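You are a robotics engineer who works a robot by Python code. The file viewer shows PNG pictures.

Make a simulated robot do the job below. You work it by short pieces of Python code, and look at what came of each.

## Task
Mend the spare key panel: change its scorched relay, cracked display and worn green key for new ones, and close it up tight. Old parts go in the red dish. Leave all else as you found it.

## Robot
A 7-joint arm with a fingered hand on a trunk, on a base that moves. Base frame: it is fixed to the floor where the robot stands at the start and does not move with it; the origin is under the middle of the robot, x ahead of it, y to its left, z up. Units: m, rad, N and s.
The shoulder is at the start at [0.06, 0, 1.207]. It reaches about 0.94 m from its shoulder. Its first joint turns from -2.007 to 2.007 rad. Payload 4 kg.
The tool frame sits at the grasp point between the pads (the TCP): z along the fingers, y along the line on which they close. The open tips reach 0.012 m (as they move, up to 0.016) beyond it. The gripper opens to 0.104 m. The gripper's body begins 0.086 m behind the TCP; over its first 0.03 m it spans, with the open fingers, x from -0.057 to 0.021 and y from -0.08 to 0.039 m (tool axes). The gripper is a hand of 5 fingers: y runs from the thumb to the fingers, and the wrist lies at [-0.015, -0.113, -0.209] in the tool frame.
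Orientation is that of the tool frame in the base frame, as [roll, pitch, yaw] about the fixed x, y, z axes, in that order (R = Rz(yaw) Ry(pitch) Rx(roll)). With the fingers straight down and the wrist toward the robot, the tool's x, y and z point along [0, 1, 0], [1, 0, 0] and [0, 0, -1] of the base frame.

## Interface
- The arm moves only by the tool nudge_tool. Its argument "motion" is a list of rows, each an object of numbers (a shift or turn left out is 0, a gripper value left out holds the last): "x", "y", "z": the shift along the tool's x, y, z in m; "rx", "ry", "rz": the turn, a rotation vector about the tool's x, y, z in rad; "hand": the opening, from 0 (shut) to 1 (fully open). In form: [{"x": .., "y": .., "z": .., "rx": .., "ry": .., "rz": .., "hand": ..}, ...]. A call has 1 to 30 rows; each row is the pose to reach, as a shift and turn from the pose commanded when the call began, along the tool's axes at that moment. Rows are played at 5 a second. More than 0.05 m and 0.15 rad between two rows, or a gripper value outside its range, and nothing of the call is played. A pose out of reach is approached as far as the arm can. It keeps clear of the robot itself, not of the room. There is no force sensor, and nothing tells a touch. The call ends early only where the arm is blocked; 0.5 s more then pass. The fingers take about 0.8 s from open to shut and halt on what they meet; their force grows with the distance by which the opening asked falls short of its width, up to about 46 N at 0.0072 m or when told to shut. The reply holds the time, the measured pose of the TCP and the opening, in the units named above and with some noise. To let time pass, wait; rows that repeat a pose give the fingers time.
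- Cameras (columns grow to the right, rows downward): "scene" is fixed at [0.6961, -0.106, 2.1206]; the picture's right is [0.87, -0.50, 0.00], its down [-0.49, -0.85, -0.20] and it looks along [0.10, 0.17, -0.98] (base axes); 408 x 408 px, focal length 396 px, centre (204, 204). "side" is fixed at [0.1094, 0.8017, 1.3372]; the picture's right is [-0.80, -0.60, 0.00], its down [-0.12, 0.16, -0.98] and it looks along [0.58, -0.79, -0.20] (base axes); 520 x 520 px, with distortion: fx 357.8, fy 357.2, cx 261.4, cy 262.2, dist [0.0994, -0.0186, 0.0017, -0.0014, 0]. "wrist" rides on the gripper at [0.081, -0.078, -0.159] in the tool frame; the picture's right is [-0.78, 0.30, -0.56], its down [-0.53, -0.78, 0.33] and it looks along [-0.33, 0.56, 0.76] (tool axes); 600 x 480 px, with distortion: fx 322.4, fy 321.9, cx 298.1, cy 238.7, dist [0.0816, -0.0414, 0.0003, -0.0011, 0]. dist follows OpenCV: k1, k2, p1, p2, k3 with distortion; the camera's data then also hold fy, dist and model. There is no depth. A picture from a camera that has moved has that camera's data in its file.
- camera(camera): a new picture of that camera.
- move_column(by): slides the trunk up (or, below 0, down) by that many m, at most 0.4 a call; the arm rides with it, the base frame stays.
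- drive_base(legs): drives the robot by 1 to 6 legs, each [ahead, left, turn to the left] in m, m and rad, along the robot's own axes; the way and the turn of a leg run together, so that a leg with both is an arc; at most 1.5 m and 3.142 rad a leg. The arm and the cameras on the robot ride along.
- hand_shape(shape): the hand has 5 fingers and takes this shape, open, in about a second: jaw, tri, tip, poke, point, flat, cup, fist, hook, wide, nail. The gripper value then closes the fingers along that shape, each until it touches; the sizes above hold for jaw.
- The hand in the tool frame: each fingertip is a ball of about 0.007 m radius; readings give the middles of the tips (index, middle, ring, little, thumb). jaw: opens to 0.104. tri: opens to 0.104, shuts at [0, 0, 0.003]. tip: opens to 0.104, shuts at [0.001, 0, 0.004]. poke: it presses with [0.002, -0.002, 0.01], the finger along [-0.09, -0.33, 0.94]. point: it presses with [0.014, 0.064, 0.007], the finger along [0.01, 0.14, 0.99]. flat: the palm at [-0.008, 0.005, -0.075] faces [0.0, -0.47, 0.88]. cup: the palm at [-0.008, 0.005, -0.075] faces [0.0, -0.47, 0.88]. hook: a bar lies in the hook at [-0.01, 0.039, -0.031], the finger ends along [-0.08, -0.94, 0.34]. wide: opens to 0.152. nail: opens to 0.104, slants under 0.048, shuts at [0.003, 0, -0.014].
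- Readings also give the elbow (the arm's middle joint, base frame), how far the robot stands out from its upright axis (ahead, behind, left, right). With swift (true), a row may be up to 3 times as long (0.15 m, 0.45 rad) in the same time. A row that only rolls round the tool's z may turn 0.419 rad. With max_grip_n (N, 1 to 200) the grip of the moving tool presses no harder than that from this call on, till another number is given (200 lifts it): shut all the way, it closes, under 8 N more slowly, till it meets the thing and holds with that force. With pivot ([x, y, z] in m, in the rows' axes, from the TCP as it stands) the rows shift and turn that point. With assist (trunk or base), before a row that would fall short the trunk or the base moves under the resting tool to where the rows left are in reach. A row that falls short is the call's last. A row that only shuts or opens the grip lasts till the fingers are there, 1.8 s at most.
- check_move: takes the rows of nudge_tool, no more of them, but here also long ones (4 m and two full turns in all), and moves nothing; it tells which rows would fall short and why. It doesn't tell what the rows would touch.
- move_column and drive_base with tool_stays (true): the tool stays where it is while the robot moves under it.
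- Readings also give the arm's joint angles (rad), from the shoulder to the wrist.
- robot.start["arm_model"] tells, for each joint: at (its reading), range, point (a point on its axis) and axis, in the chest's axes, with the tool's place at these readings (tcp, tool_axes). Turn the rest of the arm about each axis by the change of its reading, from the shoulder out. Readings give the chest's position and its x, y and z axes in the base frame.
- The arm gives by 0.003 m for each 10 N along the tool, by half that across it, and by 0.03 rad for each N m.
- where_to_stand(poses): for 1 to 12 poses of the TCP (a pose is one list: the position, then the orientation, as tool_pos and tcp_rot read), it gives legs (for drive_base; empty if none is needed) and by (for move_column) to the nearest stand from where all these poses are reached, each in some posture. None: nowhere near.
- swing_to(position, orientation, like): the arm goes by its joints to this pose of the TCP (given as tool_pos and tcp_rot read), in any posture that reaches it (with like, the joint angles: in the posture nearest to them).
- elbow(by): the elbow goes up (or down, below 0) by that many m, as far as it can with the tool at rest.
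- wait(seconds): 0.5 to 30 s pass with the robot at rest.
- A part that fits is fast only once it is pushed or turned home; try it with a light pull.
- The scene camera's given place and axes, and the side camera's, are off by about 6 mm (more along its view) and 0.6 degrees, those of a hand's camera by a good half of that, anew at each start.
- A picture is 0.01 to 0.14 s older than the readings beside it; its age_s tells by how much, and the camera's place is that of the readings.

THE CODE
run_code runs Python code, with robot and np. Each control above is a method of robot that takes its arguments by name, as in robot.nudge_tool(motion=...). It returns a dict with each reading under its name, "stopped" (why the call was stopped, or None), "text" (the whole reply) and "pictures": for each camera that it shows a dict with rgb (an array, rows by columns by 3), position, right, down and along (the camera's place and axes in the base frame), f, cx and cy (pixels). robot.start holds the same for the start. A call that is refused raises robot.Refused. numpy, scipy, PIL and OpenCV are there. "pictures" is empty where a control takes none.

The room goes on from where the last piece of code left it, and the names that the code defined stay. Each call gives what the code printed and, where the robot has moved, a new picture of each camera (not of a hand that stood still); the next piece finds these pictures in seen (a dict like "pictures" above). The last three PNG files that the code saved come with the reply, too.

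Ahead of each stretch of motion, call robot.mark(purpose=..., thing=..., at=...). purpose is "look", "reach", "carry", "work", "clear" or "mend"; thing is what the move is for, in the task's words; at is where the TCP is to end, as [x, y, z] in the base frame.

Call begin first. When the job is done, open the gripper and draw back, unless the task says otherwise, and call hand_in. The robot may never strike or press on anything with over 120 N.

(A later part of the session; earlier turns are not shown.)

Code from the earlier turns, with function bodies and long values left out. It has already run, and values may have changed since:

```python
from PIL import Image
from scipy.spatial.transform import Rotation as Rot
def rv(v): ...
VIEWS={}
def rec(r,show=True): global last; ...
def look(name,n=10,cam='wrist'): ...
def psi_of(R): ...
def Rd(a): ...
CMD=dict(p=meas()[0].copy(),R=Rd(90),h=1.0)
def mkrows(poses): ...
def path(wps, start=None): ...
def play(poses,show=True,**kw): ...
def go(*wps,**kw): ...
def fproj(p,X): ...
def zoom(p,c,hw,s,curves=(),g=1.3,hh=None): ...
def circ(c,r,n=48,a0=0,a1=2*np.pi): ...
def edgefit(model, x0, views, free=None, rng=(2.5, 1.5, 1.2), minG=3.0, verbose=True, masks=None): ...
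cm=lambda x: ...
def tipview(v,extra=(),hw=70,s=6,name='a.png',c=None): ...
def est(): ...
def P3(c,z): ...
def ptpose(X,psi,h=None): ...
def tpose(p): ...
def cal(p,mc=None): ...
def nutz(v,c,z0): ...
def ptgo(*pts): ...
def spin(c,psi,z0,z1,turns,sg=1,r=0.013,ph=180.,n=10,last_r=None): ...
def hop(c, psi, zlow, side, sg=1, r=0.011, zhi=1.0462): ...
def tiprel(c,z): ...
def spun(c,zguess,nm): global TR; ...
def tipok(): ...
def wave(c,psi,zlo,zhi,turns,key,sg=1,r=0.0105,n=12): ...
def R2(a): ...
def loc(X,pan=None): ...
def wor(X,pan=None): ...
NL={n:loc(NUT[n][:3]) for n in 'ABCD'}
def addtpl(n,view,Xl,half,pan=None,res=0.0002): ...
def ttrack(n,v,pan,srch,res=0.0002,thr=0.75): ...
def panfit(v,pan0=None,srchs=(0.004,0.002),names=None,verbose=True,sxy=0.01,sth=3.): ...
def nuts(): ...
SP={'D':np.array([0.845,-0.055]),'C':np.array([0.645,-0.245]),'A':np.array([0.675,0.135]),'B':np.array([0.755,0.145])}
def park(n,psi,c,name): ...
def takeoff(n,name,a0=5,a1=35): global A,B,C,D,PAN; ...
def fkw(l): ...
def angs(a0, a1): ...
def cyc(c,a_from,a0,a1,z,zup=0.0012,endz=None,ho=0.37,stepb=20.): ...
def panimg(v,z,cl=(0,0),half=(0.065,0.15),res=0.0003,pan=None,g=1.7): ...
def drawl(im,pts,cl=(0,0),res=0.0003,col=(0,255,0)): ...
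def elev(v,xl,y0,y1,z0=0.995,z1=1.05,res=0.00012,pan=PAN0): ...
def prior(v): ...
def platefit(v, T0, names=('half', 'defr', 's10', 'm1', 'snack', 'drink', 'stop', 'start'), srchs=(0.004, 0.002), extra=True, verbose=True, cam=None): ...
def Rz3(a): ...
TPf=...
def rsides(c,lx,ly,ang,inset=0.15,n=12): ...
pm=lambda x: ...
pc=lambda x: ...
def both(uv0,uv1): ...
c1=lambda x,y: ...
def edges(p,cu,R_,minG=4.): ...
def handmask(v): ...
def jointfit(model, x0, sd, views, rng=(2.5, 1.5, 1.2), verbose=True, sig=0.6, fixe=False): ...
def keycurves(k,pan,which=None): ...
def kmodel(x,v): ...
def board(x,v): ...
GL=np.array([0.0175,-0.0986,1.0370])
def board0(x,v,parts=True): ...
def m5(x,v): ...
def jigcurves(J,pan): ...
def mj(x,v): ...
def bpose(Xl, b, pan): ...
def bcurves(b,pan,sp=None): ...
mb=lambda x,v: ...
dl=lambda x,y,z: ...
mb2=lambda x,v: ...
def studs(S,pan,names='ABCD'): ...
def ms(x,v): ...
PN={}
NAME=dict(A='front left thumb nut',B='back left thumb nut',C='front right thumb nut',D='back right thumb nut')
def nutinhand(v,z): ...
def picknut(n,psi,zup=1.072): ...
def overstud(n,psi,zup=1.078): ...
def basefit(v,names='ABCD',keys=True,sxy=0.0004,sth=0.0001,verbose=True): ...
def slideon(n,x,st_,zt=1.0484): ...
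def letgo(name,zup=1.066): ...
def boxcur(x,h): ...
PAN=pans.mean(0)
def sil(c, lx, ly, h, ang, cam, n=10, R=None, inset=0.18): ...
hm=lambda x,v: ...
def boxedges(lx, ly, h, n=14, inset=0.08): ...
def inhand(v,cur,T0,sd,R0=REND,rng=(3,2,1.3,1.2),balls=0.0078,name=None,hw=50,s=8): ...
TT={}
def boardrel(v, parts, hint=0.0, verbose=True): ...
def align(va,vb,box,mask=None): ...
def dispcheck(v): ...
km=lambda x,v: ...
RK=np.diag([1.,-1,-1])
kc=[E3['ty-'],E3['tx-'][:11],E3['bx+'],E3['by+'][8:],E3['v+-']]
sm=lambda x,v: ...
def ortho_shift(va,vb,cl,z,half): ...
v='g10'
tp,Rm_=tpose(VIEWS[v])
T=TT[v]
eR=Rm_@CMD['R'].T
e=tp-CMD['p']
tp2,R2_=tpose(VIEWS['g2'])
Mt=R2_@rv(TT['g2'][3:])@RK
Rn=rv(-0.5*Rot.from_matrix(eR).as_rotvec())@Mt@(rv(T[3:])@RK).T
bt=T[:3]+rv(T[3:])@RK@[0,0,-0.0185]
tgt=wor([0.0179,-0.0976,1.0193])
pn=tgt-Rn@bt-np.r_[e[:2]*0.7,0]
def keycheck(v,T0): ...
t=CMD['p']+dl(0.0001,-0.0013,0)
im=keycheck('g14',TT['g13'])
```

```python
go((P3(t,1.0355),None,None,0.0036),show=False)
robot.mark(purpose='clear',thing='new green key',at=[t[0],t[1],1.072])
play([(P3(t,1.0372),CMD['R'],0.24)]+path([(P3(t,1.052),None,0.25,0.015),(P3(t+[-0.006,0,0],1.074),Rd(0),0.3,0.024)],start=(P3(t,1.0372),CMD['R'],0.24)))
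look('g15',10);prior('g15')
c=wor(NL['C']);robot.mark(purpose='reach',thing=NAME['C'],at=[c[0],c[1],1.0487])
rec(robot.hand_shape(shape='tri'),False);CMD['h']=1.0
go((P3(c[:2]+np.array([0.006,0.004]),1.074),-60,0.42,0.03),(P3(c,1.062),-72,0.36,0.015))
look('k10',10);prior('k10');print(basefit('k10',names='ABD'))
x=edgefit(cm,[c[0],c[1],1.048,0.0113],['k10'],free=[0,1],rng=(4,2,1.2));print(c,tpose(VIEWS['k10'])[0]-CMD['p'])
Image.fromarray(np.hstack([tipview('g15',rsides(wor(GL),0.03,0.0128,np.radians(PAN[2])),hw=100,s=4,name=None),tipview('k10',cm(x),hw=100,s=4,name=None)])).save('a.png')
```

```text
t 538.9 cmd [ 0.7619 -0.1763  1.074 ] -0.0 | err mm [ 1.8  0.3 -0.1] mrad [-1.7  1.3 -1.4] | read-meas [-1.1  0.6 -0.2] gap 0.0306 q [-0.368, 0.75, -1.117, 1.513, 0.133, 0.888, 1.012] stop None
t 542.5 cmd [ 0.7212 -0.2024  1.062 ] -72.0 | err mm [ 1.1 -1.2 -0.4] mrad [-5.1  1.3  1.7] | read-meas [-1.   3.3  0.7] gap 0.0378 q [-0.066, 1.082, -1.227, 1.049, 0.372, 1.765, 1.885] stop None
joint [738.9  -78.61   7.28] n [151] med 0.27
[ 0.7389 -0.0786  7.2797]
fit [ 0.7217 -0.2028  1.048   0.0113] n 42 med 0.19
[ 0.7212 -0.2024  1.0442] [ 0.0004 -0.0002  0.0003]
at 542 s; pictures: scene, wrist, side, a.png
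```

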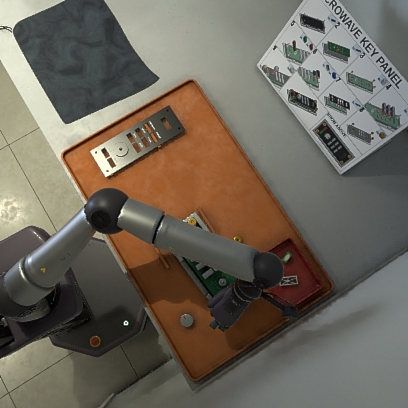

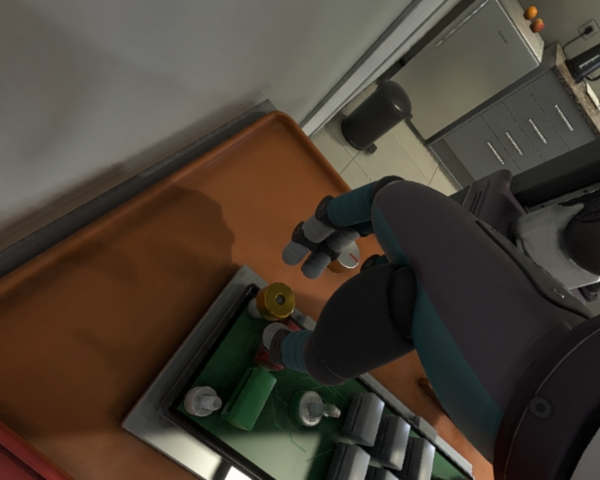

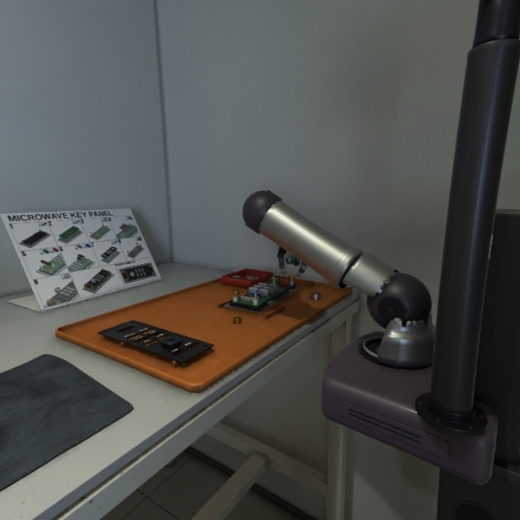

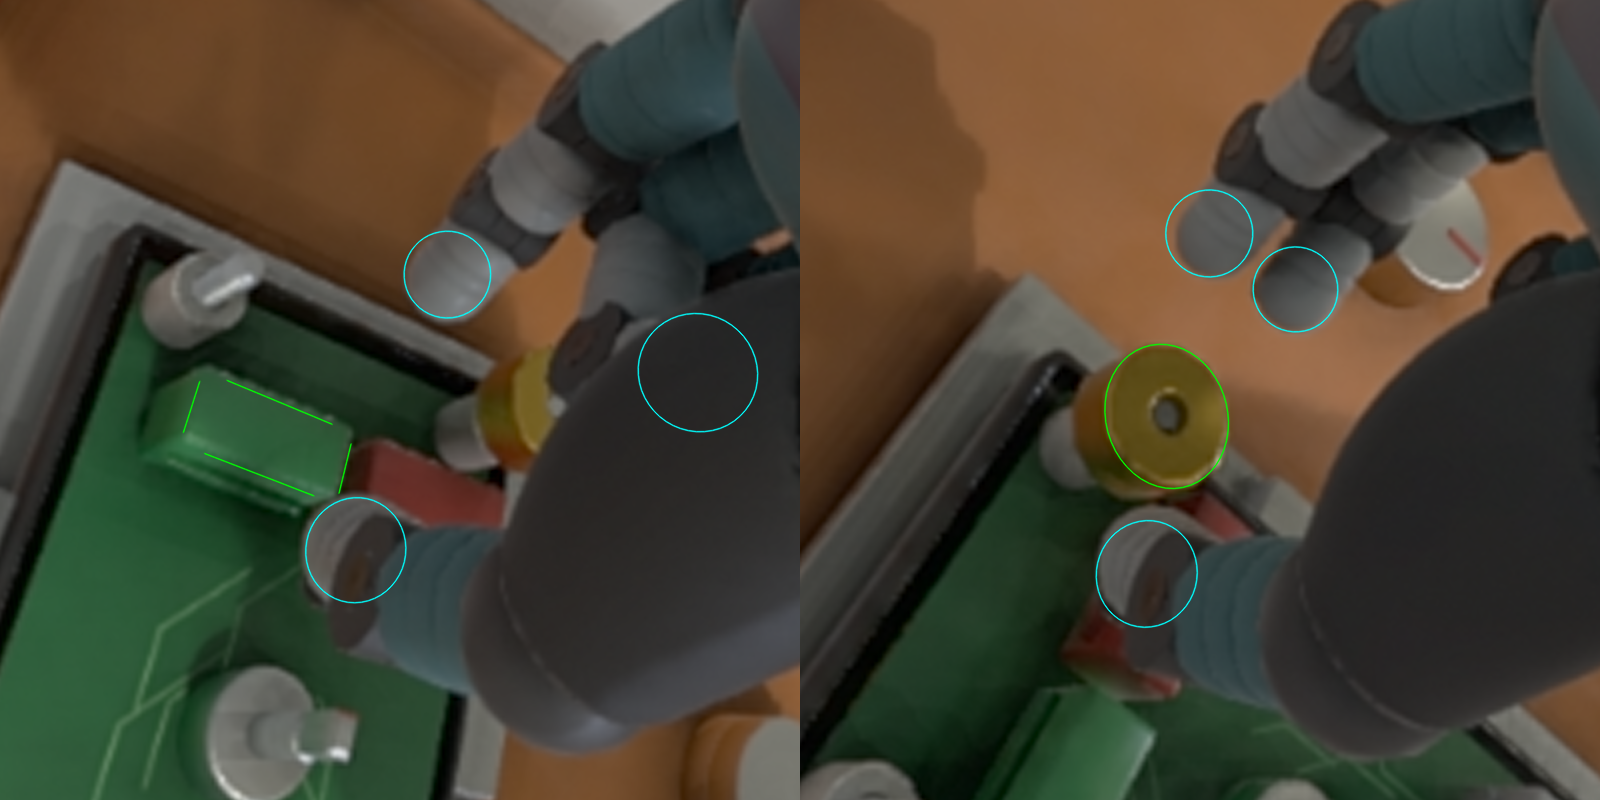

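```python
c=np.r_[(c[:2]+x[:2])/2,0];z=1.0486
robot.mark(purpose='work',thing=NAME['C'],at=[c[0],c[1],1.053])
play(path([(P3(c,1.053),-72,0.34,0.01),(P3(c,z),-72,0.32,0.005)])+[(P3(c,z),Rd(-72),0.0)]+[(P3(c,z+0.0003*(a+72)/160),Rd(a),0.0) for a in angs(-72,88)]+[(P3(c,1.051),Rd(88),None),(P3(c,1.053),Rd(88),None),(P3(c,1.053),Rd(88),None)],max_grip_n=10)
look('k11',8);prior('k11');print('dz',est()-CMD['p'])
tipview('k11',hw=70,s=6,name='a.png');
```

```text
t 548.0 cmd [ 0.7214 -0.2026  1.053 ] 88.0 | err mm [ 1.1  3.9 -2.6] mrad [-1.2  1.7  6.5] | read-meas [-1.1 -0.1 -1.5] gap 0.0161 q [0.866, 0.414, 0.108, 1.691, 0.654, 0.648, -1.199] stop None
dz [ 0.0007  0.0031 -0.0031]
at 548 s; pictures: scene, wrist, side, a.png
```

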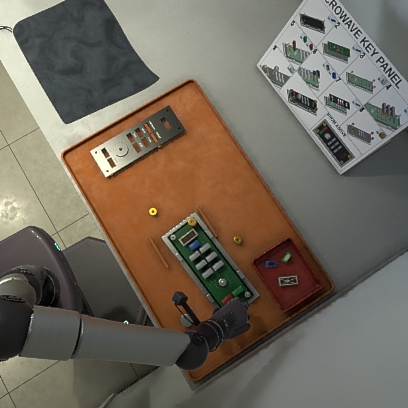

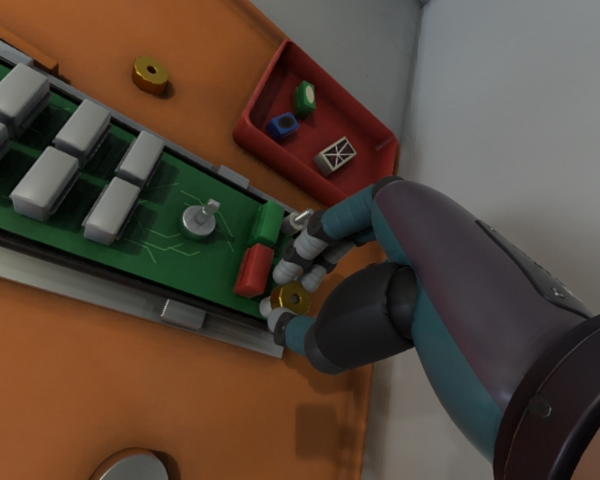

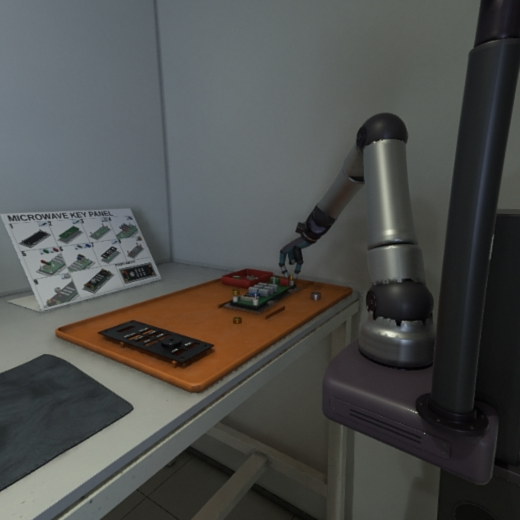

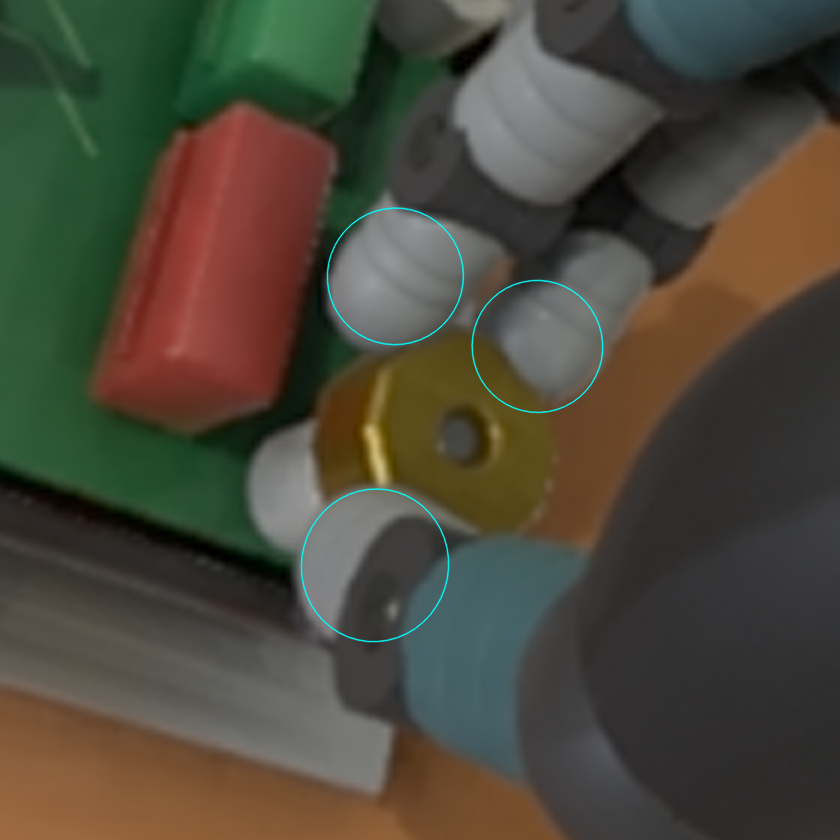

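```python
print(basefit('k11',names='D',sxy=0.002,sth=0.001), tpose(VIEWS['k11'])[0], CMD['p'])
x=edgefit(cm,[*c[:2],1.0485,0.0113],['k11'],free=[0,1],rng=(4,2,1.2));print(wor(NL['C'],VIEWS['k11']['pan']))
print(last['fingertips'])
```

```text
joint [739.2  -78.84   7.12] n [172] med 0.16
[ 0.7392 -0.0788  7.1199] [ 0.7221 -0.1995  1.0498] [ 0.7214 -0.2026  1.053 ]
fit [ 0.7215 -0.2024  1.0485  0.0113] n 36 med 0.33
[ 0.7215 -0.2027  1.0442]
[[0.0091, 0.0123, 0.0039], [-0.0096, 0.0147, 0.0045], [-0.0248, -0.0043, -0.0656], [-0.0366, -0.0047, -0.0696], [0.001, -0.0162, 0.0022]]
at 548 s; pictures: none, as the robot has not moved
```

```python
c=np.array([0.7215,-0.2026,0]);z=1.0488
play([(P3(c,1.0505),Rd(88),0.37)]+cyc(c,88,20,80,z)[1:]+[(P3(c,1.051),Rd(80),None),(P3(c,1.053),Rd(80),None),(P3(c,1.053),Rd(80),None)],max_grip_n=9)
look('k12',8);prior('k12');print('dz',est()-CMD['p'])
tipview('k12',hw=70,s=6,name='a.png');
```

```text
t 552.8 cmd [ 0.7215 -0.2026  1.053 ] 80.0 | err mm [ 1.  -0.5 -0.6] mrad [2.8 0.  1.8] | read-meas [ 1.1  1.2 -0.3] gap 0.015 q [0.834, 0.387, 0.094, 1.723, 0.602, 0.56, -1.021] stop None
dz [ 0.0018 -0.0006 -0.0004]
at 553 s; pictures: scene, wrist, side, a.png
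```

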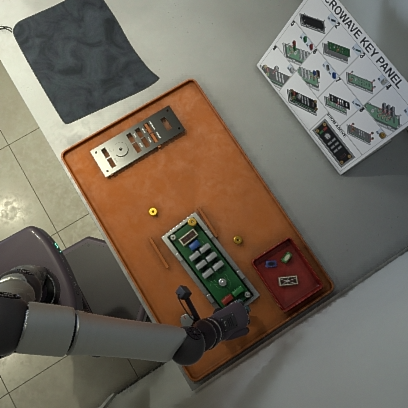

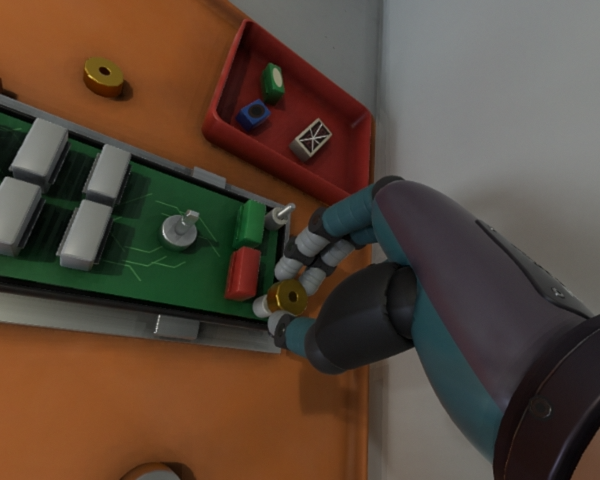

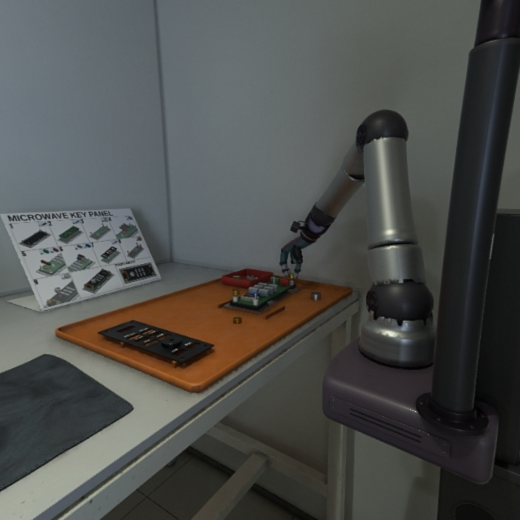

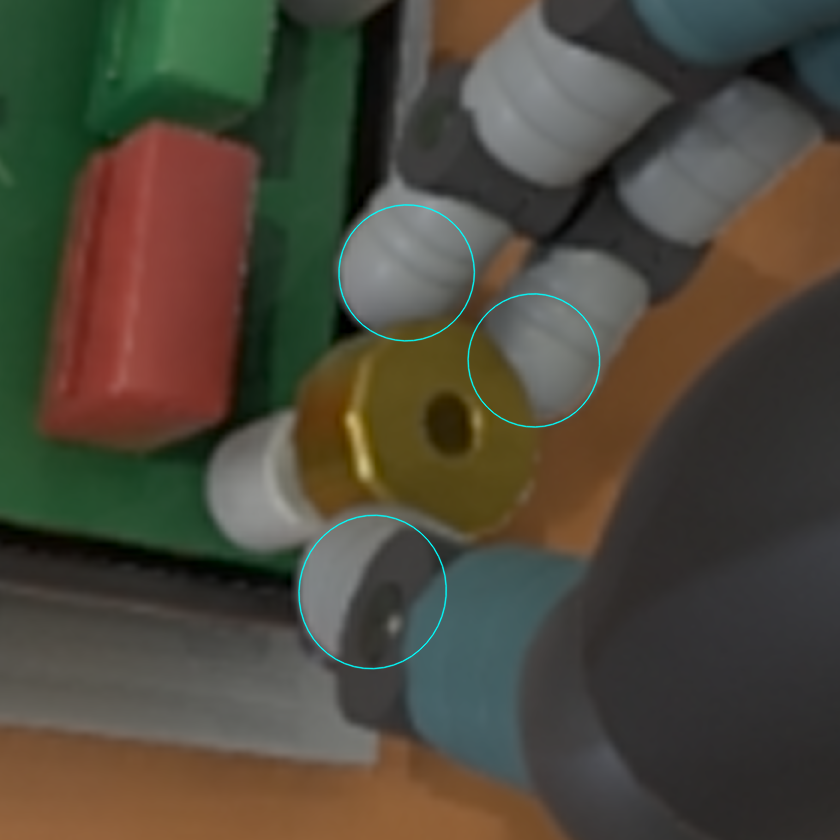

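```python
park('C',70,c,NAME['C']);prior('parkC')
xC=edgefit(cm,[*SP['C'],1.0078,0.0113],['parkC'],free=[0,1],rng=(5,2.5,1.2));PN['C']=xC
c=wor(NL['B']);robot.mark(purpose='reach',thing=NAME['B'],at=[c[0],c[1],1.0487])
go((P3(SP['C']+np.array([0.008,0.022]),1.074),60,0.37,0.03),(P3(c[:2]-np.array([0.004,0.012]),1.074),-62,0.37,0.04),(P3(c,1.062),-68,0.36,0.015))
look('k13',10);prior('k13');print(basefit('k13',names='ACD',sxy=0.001,sth=0.0003))
x=edgefit(cm,[c[0],c[1],1.048,0.0113],['k13'],free=[0,1],rng=(4,2,1.2));print(c,tpose(VIEWS['k13'])[0]-CMD['p'])
rows=mkrows([(P3(c,1.0486),Rd(a),None) for a in [-68]+angs(-68,140)]);print(len(rows),robot.check_move(motion=rows)['text'])
tipview('k13',cm(x),hw=100,s=4,name='a.png');
```

```text
t 555.4 cmd [ 0.66   -0.225   1.0088] 70.0 | err mm [ 0.4 -0.3  0.2] mrad [ 2.4 -1.1  5. ] | read-meas [-0.5  1.3 -1.7] gap 0.0154 q [0.965, 0.37, 0.115, 1.902, 0.747, 0.398, -1.152] stop None
t 557.9 cmd [ 0.66  -0.225  1.04 ] 70.0 | err mm [0.4 0.1 0.3] mrad [ 2.5 -0.6  4.6] | read-meas [-0.4 -0.  -0.4] gap 0.0355 q [0.922, 0.311, 0.061, 1.871, 0.665, 0.478, -1.045] stop None
fit [ 0.6593 -0.2252  1.0078  0.0113] n 45 med 0.24
t 562.5 cmd [0.756  0.0454 1.062 ] -68.0 | err mm [ 2.9 -0.  -0.3] mrad [-3.2  4.1 -0.7] | read-meas [-2.3  1.9  0.4] gap 0.0356 q [-0.333, 0.782, -0.593, 1.176, 0.051, 1.834, 2.525] stop None
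joint [738.72 -78.61   6.96] n [174] med 0.23
[ 0.7387 -0.0786  6.9581]
fit [0.757  0.0453 1.048  0.0113] n 38 med 0.26
[0.756  0.0454 1.0442] [0.0019 0.0002 0.0008]
20 would fall short: row 17, 18, 19, 20 (row 17: joint 6, 7 at its end (1 is at the shoulder); short by 0.001 m and 2.391 rad; another posture of the arm reaches the last pose; with assist the robot looks for a place from which the rows are in reach)
fingertips at the last pose, as now bent (base frame): [[0.765, 0.072, 1.044], [0.78, 0.061, 1.044], [0.771, 0.025, 1.103], [0.778, 0.017, 1.11], [0.739, 0.026, 1.045]]
at 563 s; pictures: scene, wrist, side, a.png
```

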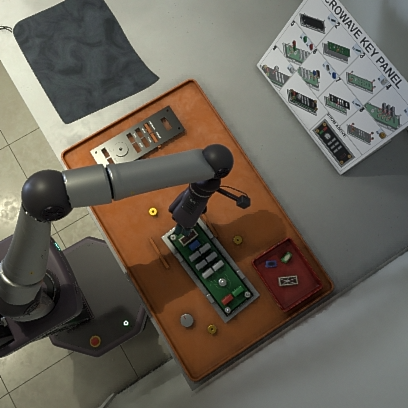

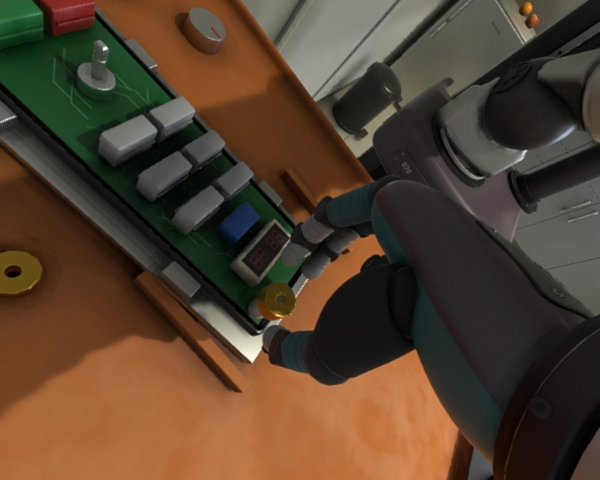

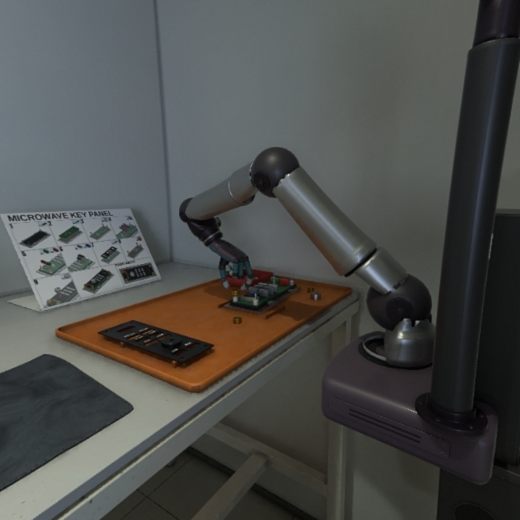

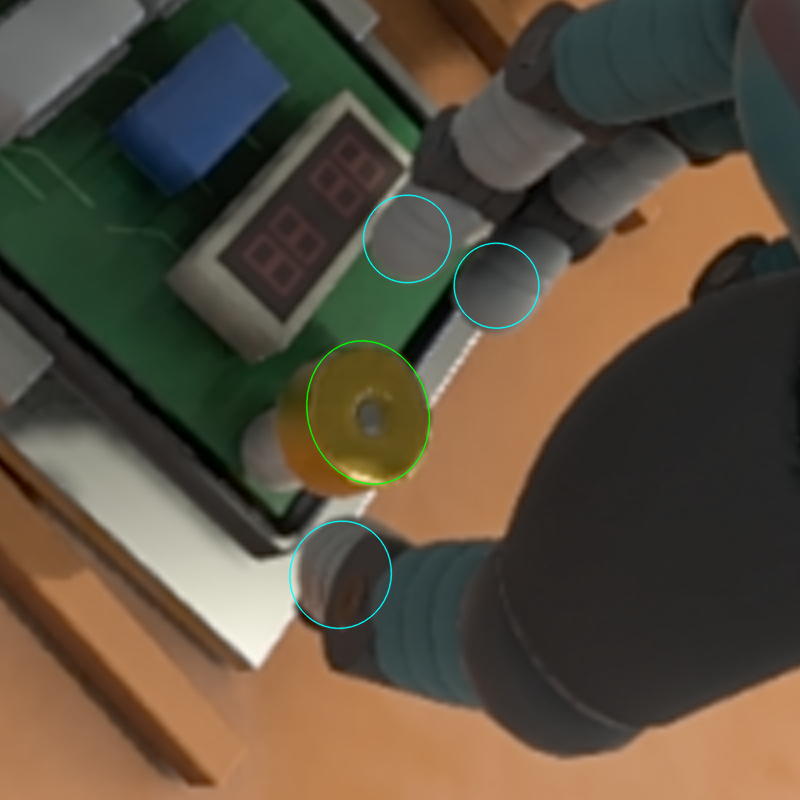

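```python
_mk0=mkrows
def mkrows(poses):
    rows=_mk0(poses);prev=np.zeros(3)
    for r_ in rows:
        w=np.array([r_.get('rx',0),r_.get('ry',0),r_.get('rz',0)]);n=np.linalg.norm(w)
        if n>1.5:
            alt=w*(1-2*np.pi/n)
            if np.linalg.norm(alt-prev)<np.linalg.norm(w-prev):w=alt;r_['rx'],r_['ry'],r_['rz']=[float(a) for a in w]
        prev=w
    return rows
rows=mkrows([(P3(c,1.0486),Rd(a),None) for a in [-68]+angs(-68,150)]);print([round(r_['rz'],2) for r_ in rows],robot.check_move(motion=rows)['text'])
PAN=np.array([0.73885,-0.0787,7.02]);print(wor(NL['B']))
```

```text
[-0.0, -0.28, -0.56, -0.84, -1.12, -1.4, -1.68, -1.82, -1.97, -2.12, -2.27, -2.42, -2.57, -2.71, -2.86, -3.01, -3.16, -3.31, -3.46, -3.6, -3.75, -3.8] every row is in reach
fingertips at the last pose, as now bent (base frame): [[0.761, 0.073, 1.044], [0.777, 0.065, 1.044], [0.774, 0.028, 1.103], [0.783, 0.021, 1.11], [0.743, 0.023, 1.045]]
[0.7568 0.0451 1.0442]
at 563 s; pictures: scene, wrist, side
```

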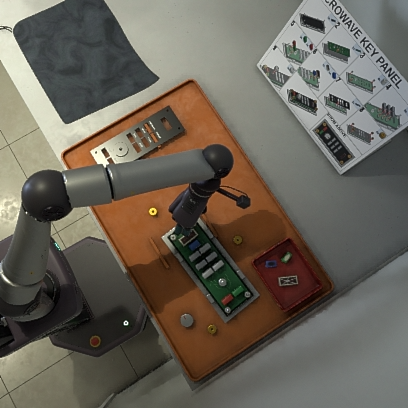

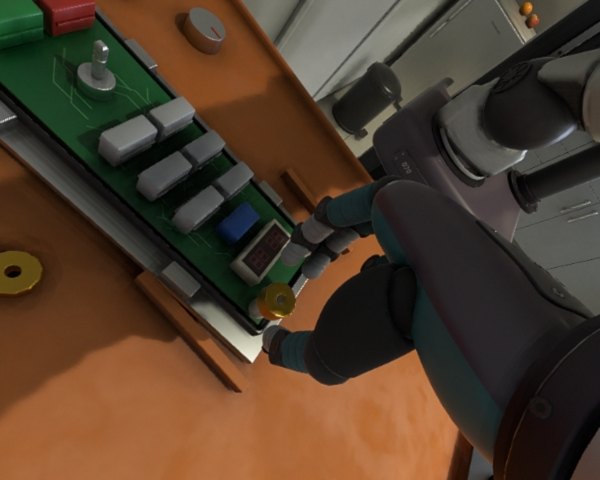

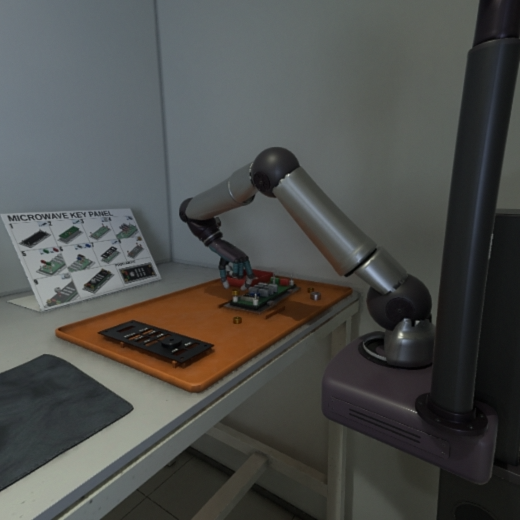

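```python
c=np.array([0.7569,0.0452,0]);z=1.0484;off=lambda a:np.array([-0.001*max(0,(20-a)/88),0,0])
robot.mark(purpose='work',thing=NAME['B'],at=[c[0],c[1],1.053])
play(path([(P3(c+off(-68),1.053),-68,0.34,0.01),(P3(c+off(-68),z),-68,0.32,0.005)])+[(P3(c+off(-68),z),Rd(-68),0.0)]+[(P3(c+off(a),z+0.0004*(a+68)/200),Rd(a),0.0) for a in angs(-68,140)]+[(P3(c,1.051),Rd(140),None),(P3(c,1.053),Rd(140),None),(P3(c,1.053),Rd(140),None)],max_grip_n=9)
look('k14',8);prior('k14');print('dz',est()-CMD['p'],last['elbow'])
tipview('k14',hw=70,s=6,name='a.png');
```

```text
t 568.9 cmd [0.7569 0.0452 1.053 ] 140.0 | err mm [-1.4  0.4 -2.6] mrad [-3.1  1.5  1.3] | read-meas [1.  1.1 0.7] gap 0.0145 q [0.82, 0.431, 0.585, 1.74, 0.489, 0.831, -1.478] stop None
dz [-0.0007  0.0002 -0.002 ] [0.3931, -0.0078, 1.4366]
at 569 s; pictures: scene, wrist, side, a.png
```

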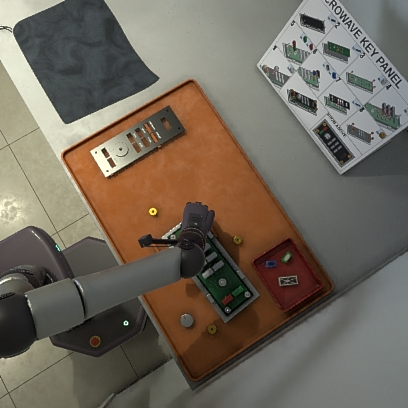

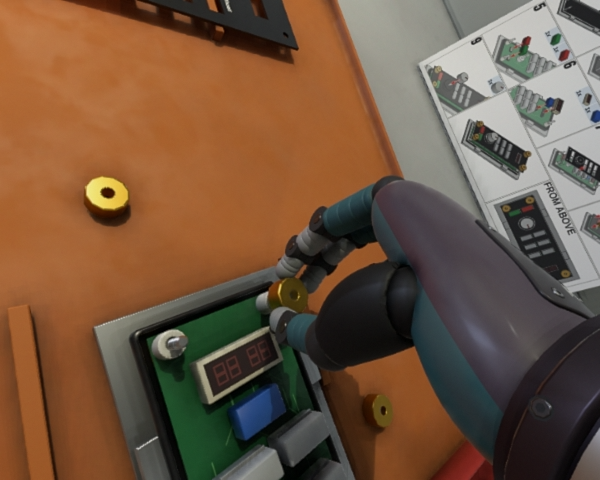

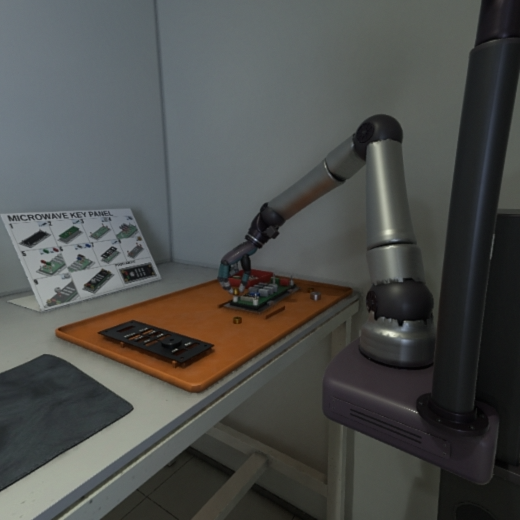

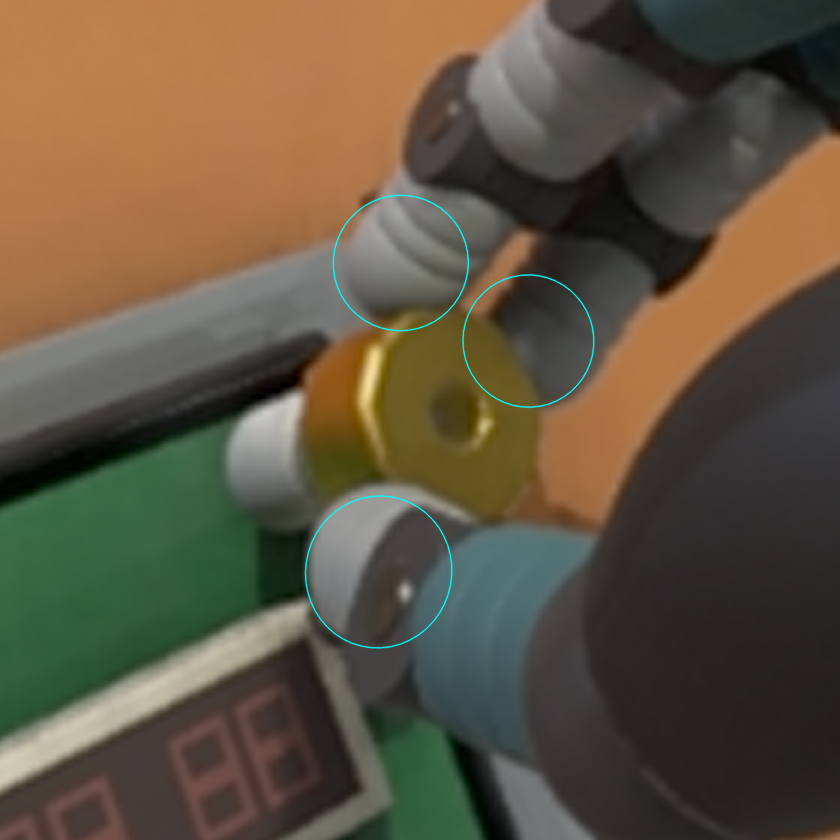

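```python
pan=basefit('k14',names='A',sxy=0.001,sth=0.0003);cB=wor(NL['B'],pan);print(cB,tpose(VIEWS['k14'])[0])
print(nutz('k14',cB,1.050))
Image.fromarray(np.hstack([tipview(v,hw=35,s=8,name=None) for v in['k11','k12','k14']])).save('a.png')
```

```text
joint [739.48 -78.23   7.37] n [89] med 0.24
[0.7566 0.0457 1.0442] [0.7561 0.0453 1.0511]
1.0503450045345155
at 569 s; pictures: a.png
```

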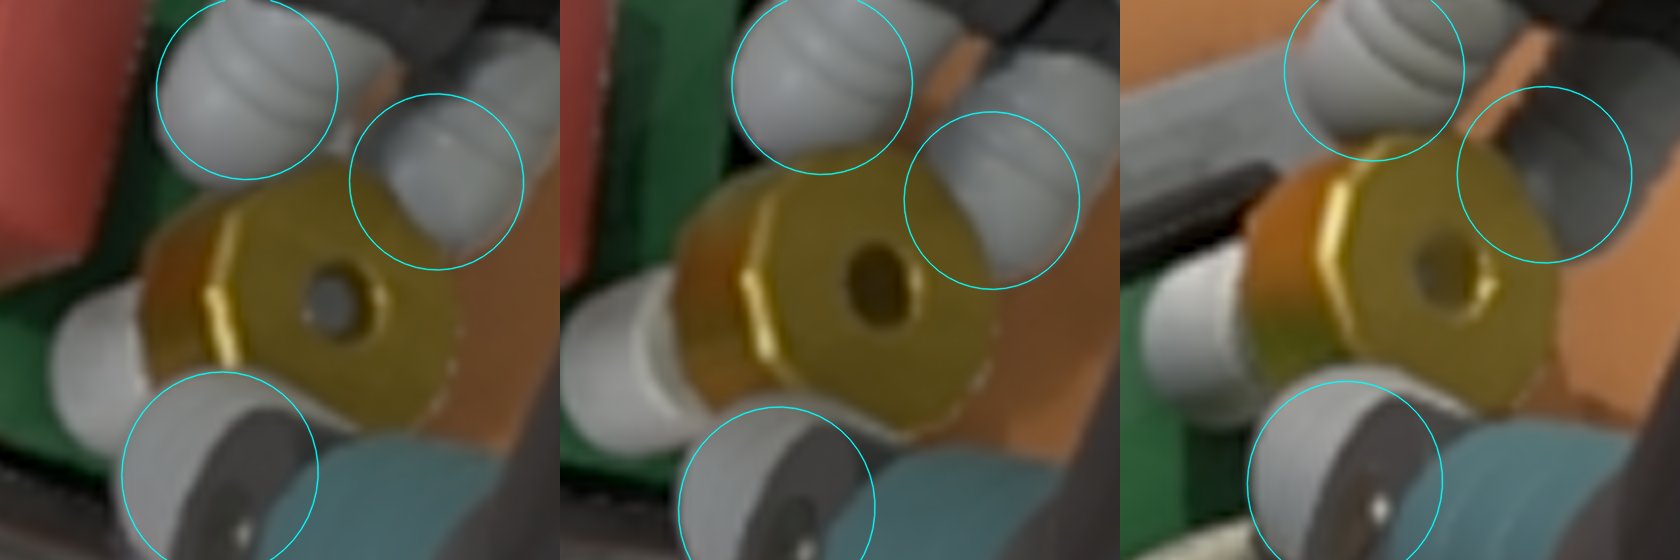

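```python
go((P3([0.7567,0.0455],1.0555),None,None,0.0015),(None,None,None))
look('k15',8);prior('k15');dz=(est()-CMD['p'])[2];zz=nutz('k15',cB,1.054);print('dz',dz,zz)
tipview('k15',hw=70,s=6,name='a.png');
```

```text
t 569.8 cmd [0.7567 0.0455 1.0555] 140.0 | err mm [-0.8  0.2 -0.5] mrad [-3.2 -2.1 -1. ] | read-meas [ 0.2  1.  -1.1] gap 0.0144 q [0.82, 0.426, 0.585, 1.738, 0.489, 0.838, -1.475] stop None
dz -0.0007603274843479557 1.0542019431570238
at 570 s; pictures: scene, wrist, side, a.png
```

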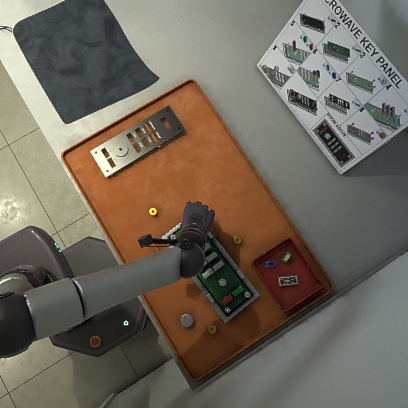

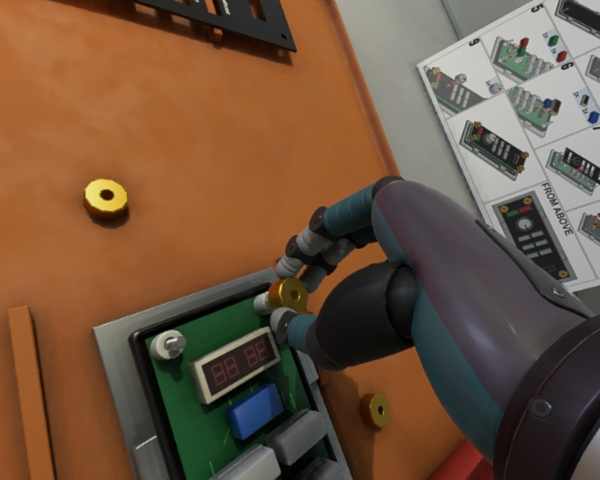

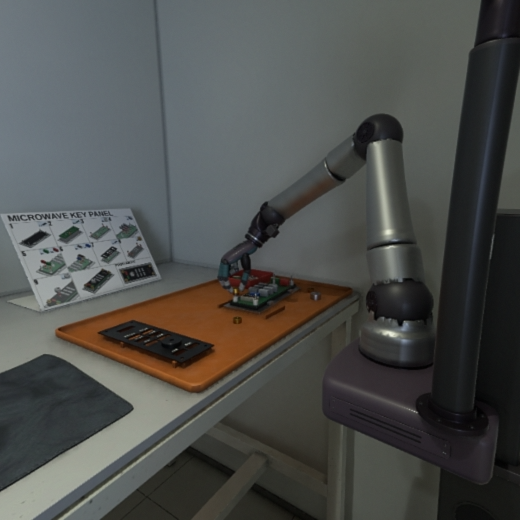

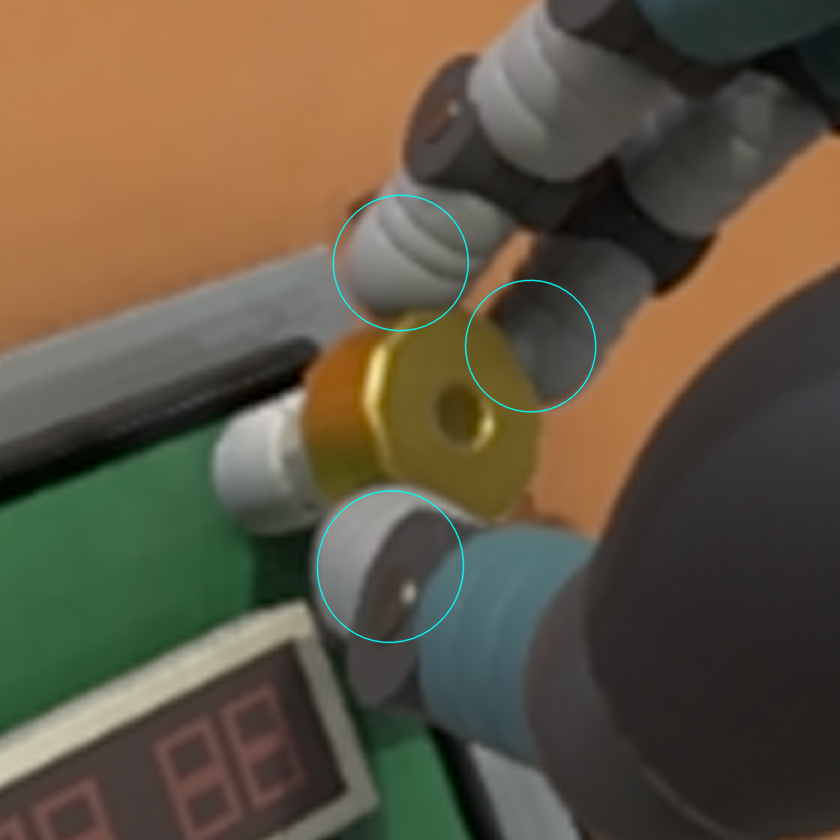

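```python
park('B',75,np.array([0.7567,0.0455,0]),NAME['B']);prior('parkB')
xB=edgefit(cm,[*SP['B'],1.0078,0.0113],['parkB'],free=[0,1],rng=(5,2.5,1.2));PN['B']=xB
print(TPf)
pl=np.array([0.735,0.338]);robot.mark(purpose='reach',thing='face plate',at=[pl[0],pl[1],1.0128])
go((P3(SP['B']+np.array([-0.002,0.02]),1.056),65,0.5,0.03),(P3(pl-np.array([0,0.012]),1.055),2.3,1.0,0.04),(P3(pl,1.04),2.3,1.0,0.015))
look('h0',10);prior('h0')
```

```text
t 573.9 cmd [0.755  0.135  1.0088] 75.0 | err mm [0.6 0.2 0.6] mrad [-4.5  0.2  0.3] | read-meas [-0.6  2.   0.1] gap 0.0147 q [-0.257, 0.271, -0.124, 2.04, -0.752, 0.312, 1.07] stop None
t 576.5 cmd [0.755 0.135 1.04 ] 75.0 | err mm [ 0.8  2.4 -1.3] mrad [-3.7  0.5 -0.1] | read-meas [0.3 1.2 0.6] gap 0.0351 q [-0.201, 0.206, -0.059, 2.007, -0.637, 0.398, 0.935] stop None
fit [0.7562 0.136  1.0078 0.0113] n 45 med 0.32
(array([[-0.0002,  0.9999, -0.0151],
       [ 1.    ,  0.0002,  0.0009],
       [ 0.0009, -0.0151, -0.9999]]), array([ 0.0055, -0.0013,  0.0012]))
t 579.4 cmd [0.735 0.338 1.04 ] 2.3 | err mm [ 0.2  0.7 -0.2] mrad [-7.8 -2.6  0.5] | read-meas [-0.6  2.  -0.1] gap 0.1011 q [-0.735, 0.698, -0.063, 1.271, -0.469, 1.59, 2.3] stop None
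at 579 s; pictures: scene, wrist, side
```

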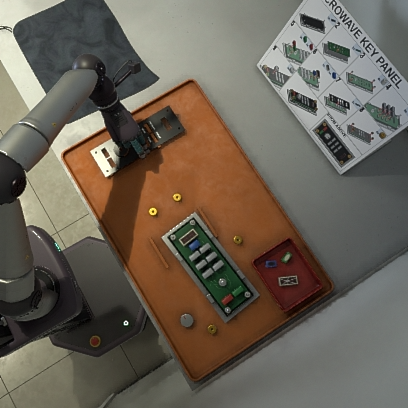

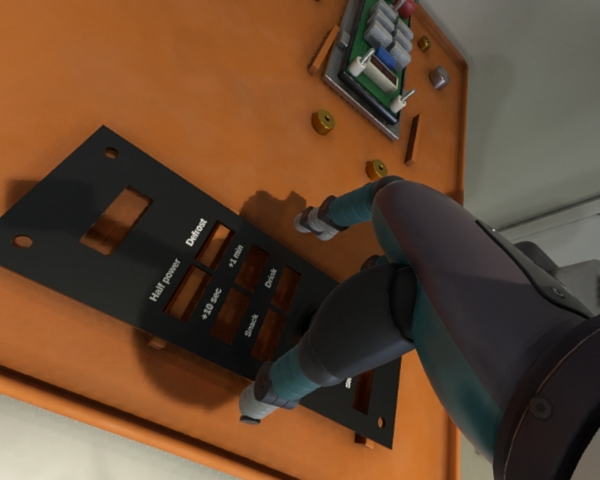

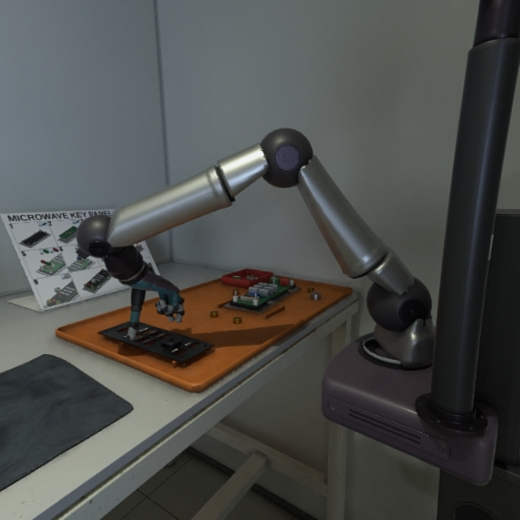

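```python
Rz=lambda a:Rot.from_euler('z',a,degrees=True).as_matrix()
Tw=platefit('h0',(Rz(2.6-90),np.array([0.7408,0.3386,1.0113])),cam=cal(VIEWS['h0']))
print(np.degrees(np.arctan2(Tw[0][1,1],Tw[0][0,1])),Tw[0][:,2],tpose(VIEWS['h0'])[0]-CMD['p'],last['fingertips'])
outl=[cu@Tw[0].T+Tw[1] for cu in rsides(np.zeros(3),0.091,0.267,0,inset=0.0,n=20)]+[circ([*NL[n][:2],0],0.00375,20)@Tw[0].T+Tw[1] for n in 'ABCD']
p=cal(VIEWS['h0']);Image.fromarray(zoom(p,(205,290),210,3,[fproj(p,cu) for cu in outl],1.8,hh=180)).save('a.png')
for v in ['f1','f2','f4','f5']:
    st=VIEWS[v]['st'];print(v,st['cmd'][0],st['finger_gap'],st['fingertips'][0],st['fingertips'][1],st['fingertips'][4])
```

```text
h0 ['half', 'defr', 's10', 'm1', 'snack', 'drink'] rms 0.09 t [ 740.3  339.5 1010.7] rot [ 0.04 -0.37 -0.15]
2.447291286426801 [-0.0064 -0.0008  1.    ] [0.0001 0.001  0.0001] [[0.009, 0.0542, 0.0038], [-0.0093, 0.0595, 0.003], [-0.0241, -0.0075, -0.055], [-0.0356, -0.0096, -0.0613], [-0.0004, -0.0584, 0.0025]]
f1 [ 0.7392 -0.0832  1.033 ] 0.0975 [0.0089, 0.0574, 0.0028] [-0.0087, 0.0588, 0.0035] [0.0008, -0.0583, 0.0026]
f2 [ 0.7392 -0.0832  1.033 ] 0.0912 [0.01, 0.052, 0.004] [-0.0093, 0.0507, 0.0048] [0.0003, -0.0532, 0.003]
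f4 [0.739 0.338 1.065] 0.0897 [0.0095, 0.0509, 0.0037] [-0.0085, 0.0495, 0.0044] [0.0018, -0.0523, 0.0041]
f5 [0.735  0.338  1.0128] 0.0898 [0.0095, 0.0509, 0.0037] [-0.0085, 0.0495, 0.0044] [0.0006, -0.0527, 0.0042]
at 579 s; pictures: a.png
```

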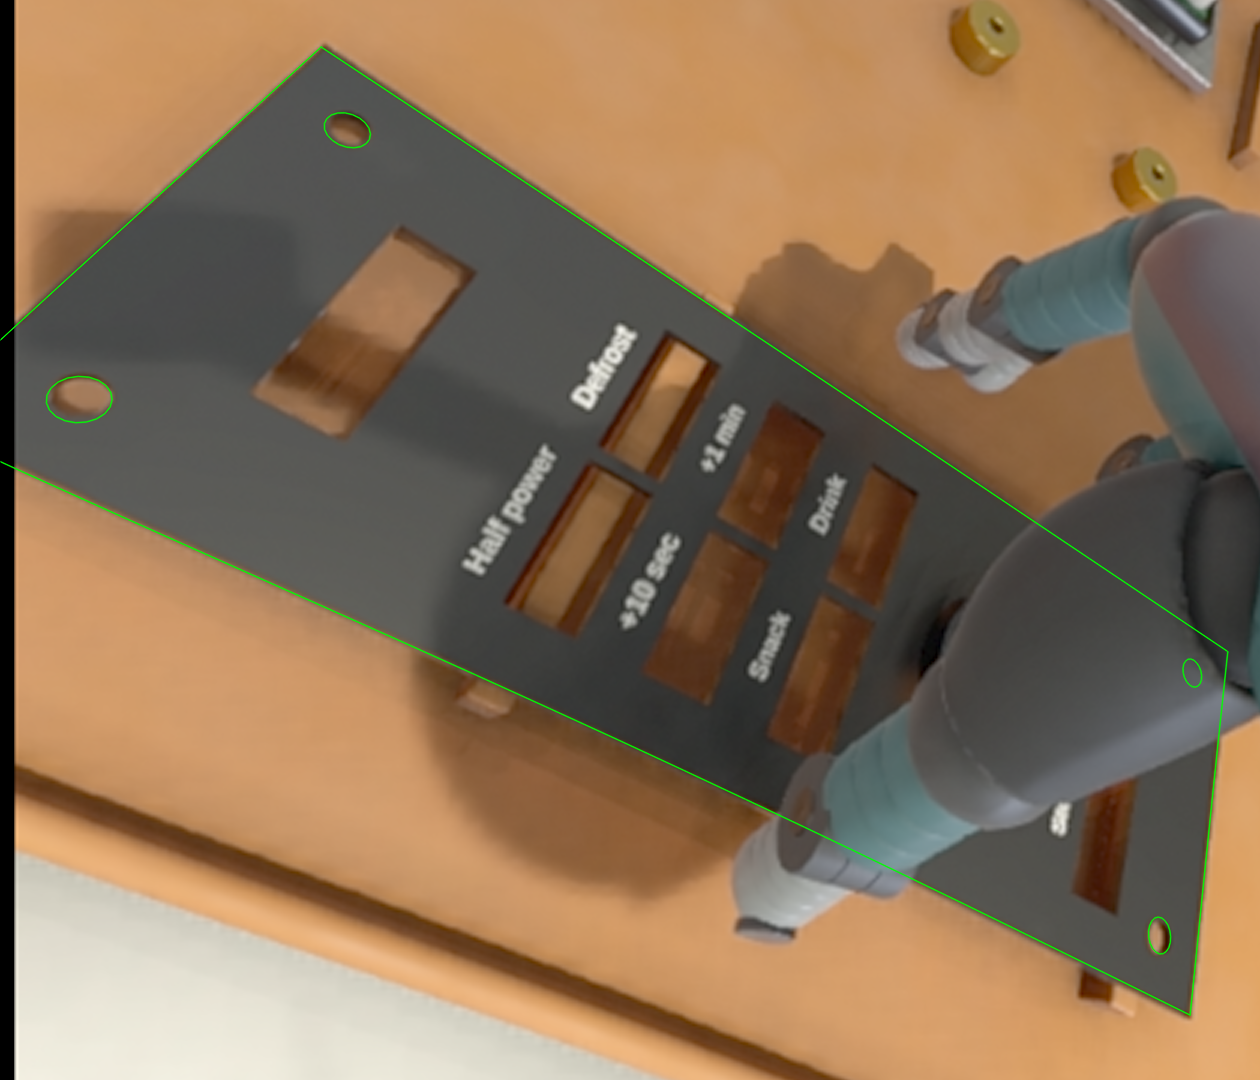

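```python
t=np.array([0.7352,0.3374,1.0122]);pp=2.45
go((t+[0,0,0.012],pp,1.0,0.016),(t+[0,0,0.004],pp,1.0,0.008),(t,pp,1.0,0.004),(None,None,0.0),max_grip_n=14)
look('h1',8);prior('h1');TP1=platefit('h1',TPf)
assert last['finger_gap']>0.08
PAN=np.array([0.7392,-0.0785,7.2]);c=wor([0,-0.005,0]);robot.mark(purpose='carry',thing='face plate',at=[c[0],c[1],1.033])
go((t+[0,0,0.012],None,None,0.004),(t+[0,-0.004,0.04],None,None,0.014))
look('h2',8);prior('h2');TP2=platefit('h2',TP1)
```

```text
t 582.3 cmd [0.7352 0.3374 1.0122] 2.5 | err mm [-0.4  0.4  0.5] mrad [-4.9 -1.5  0.1] | read-meas [ 0.8 -0.2 -0.8] gap 0.0923 q [-0.733, 0.731, -0.066, 1.302, -0.466, 1.529, 2.327] stop None
h1 ['half', 'defr', 's10', 'm1', 'snack', 'drink', 'stop'] rms 0.11 t [ 4.4 -0.9  1.4] rot [ 0.51 -0.76 -0.04]
t 584.0 cmd [0.7352 0.3334 1.0522] 2.5 | err mm [ 0.9 -0.3 -0.6] mrad [-6.4 -2.4  1.3] | read-meas [ 0.4  2.1 -0.6] gap 0.0923 q [-0.733, 0.677, -0.075, 1.271, -0.466, 1.602, 2.278] stop None
h2 ['half', 'defr', 's10', 'm1', 'snack', 'drink', 'stop'] rms 0.09 t [ 4.3 -0.9  2.2] rot [ 0.05 -2.47 -0.07]
at 584 s; pictures: scene, wrist, side
```

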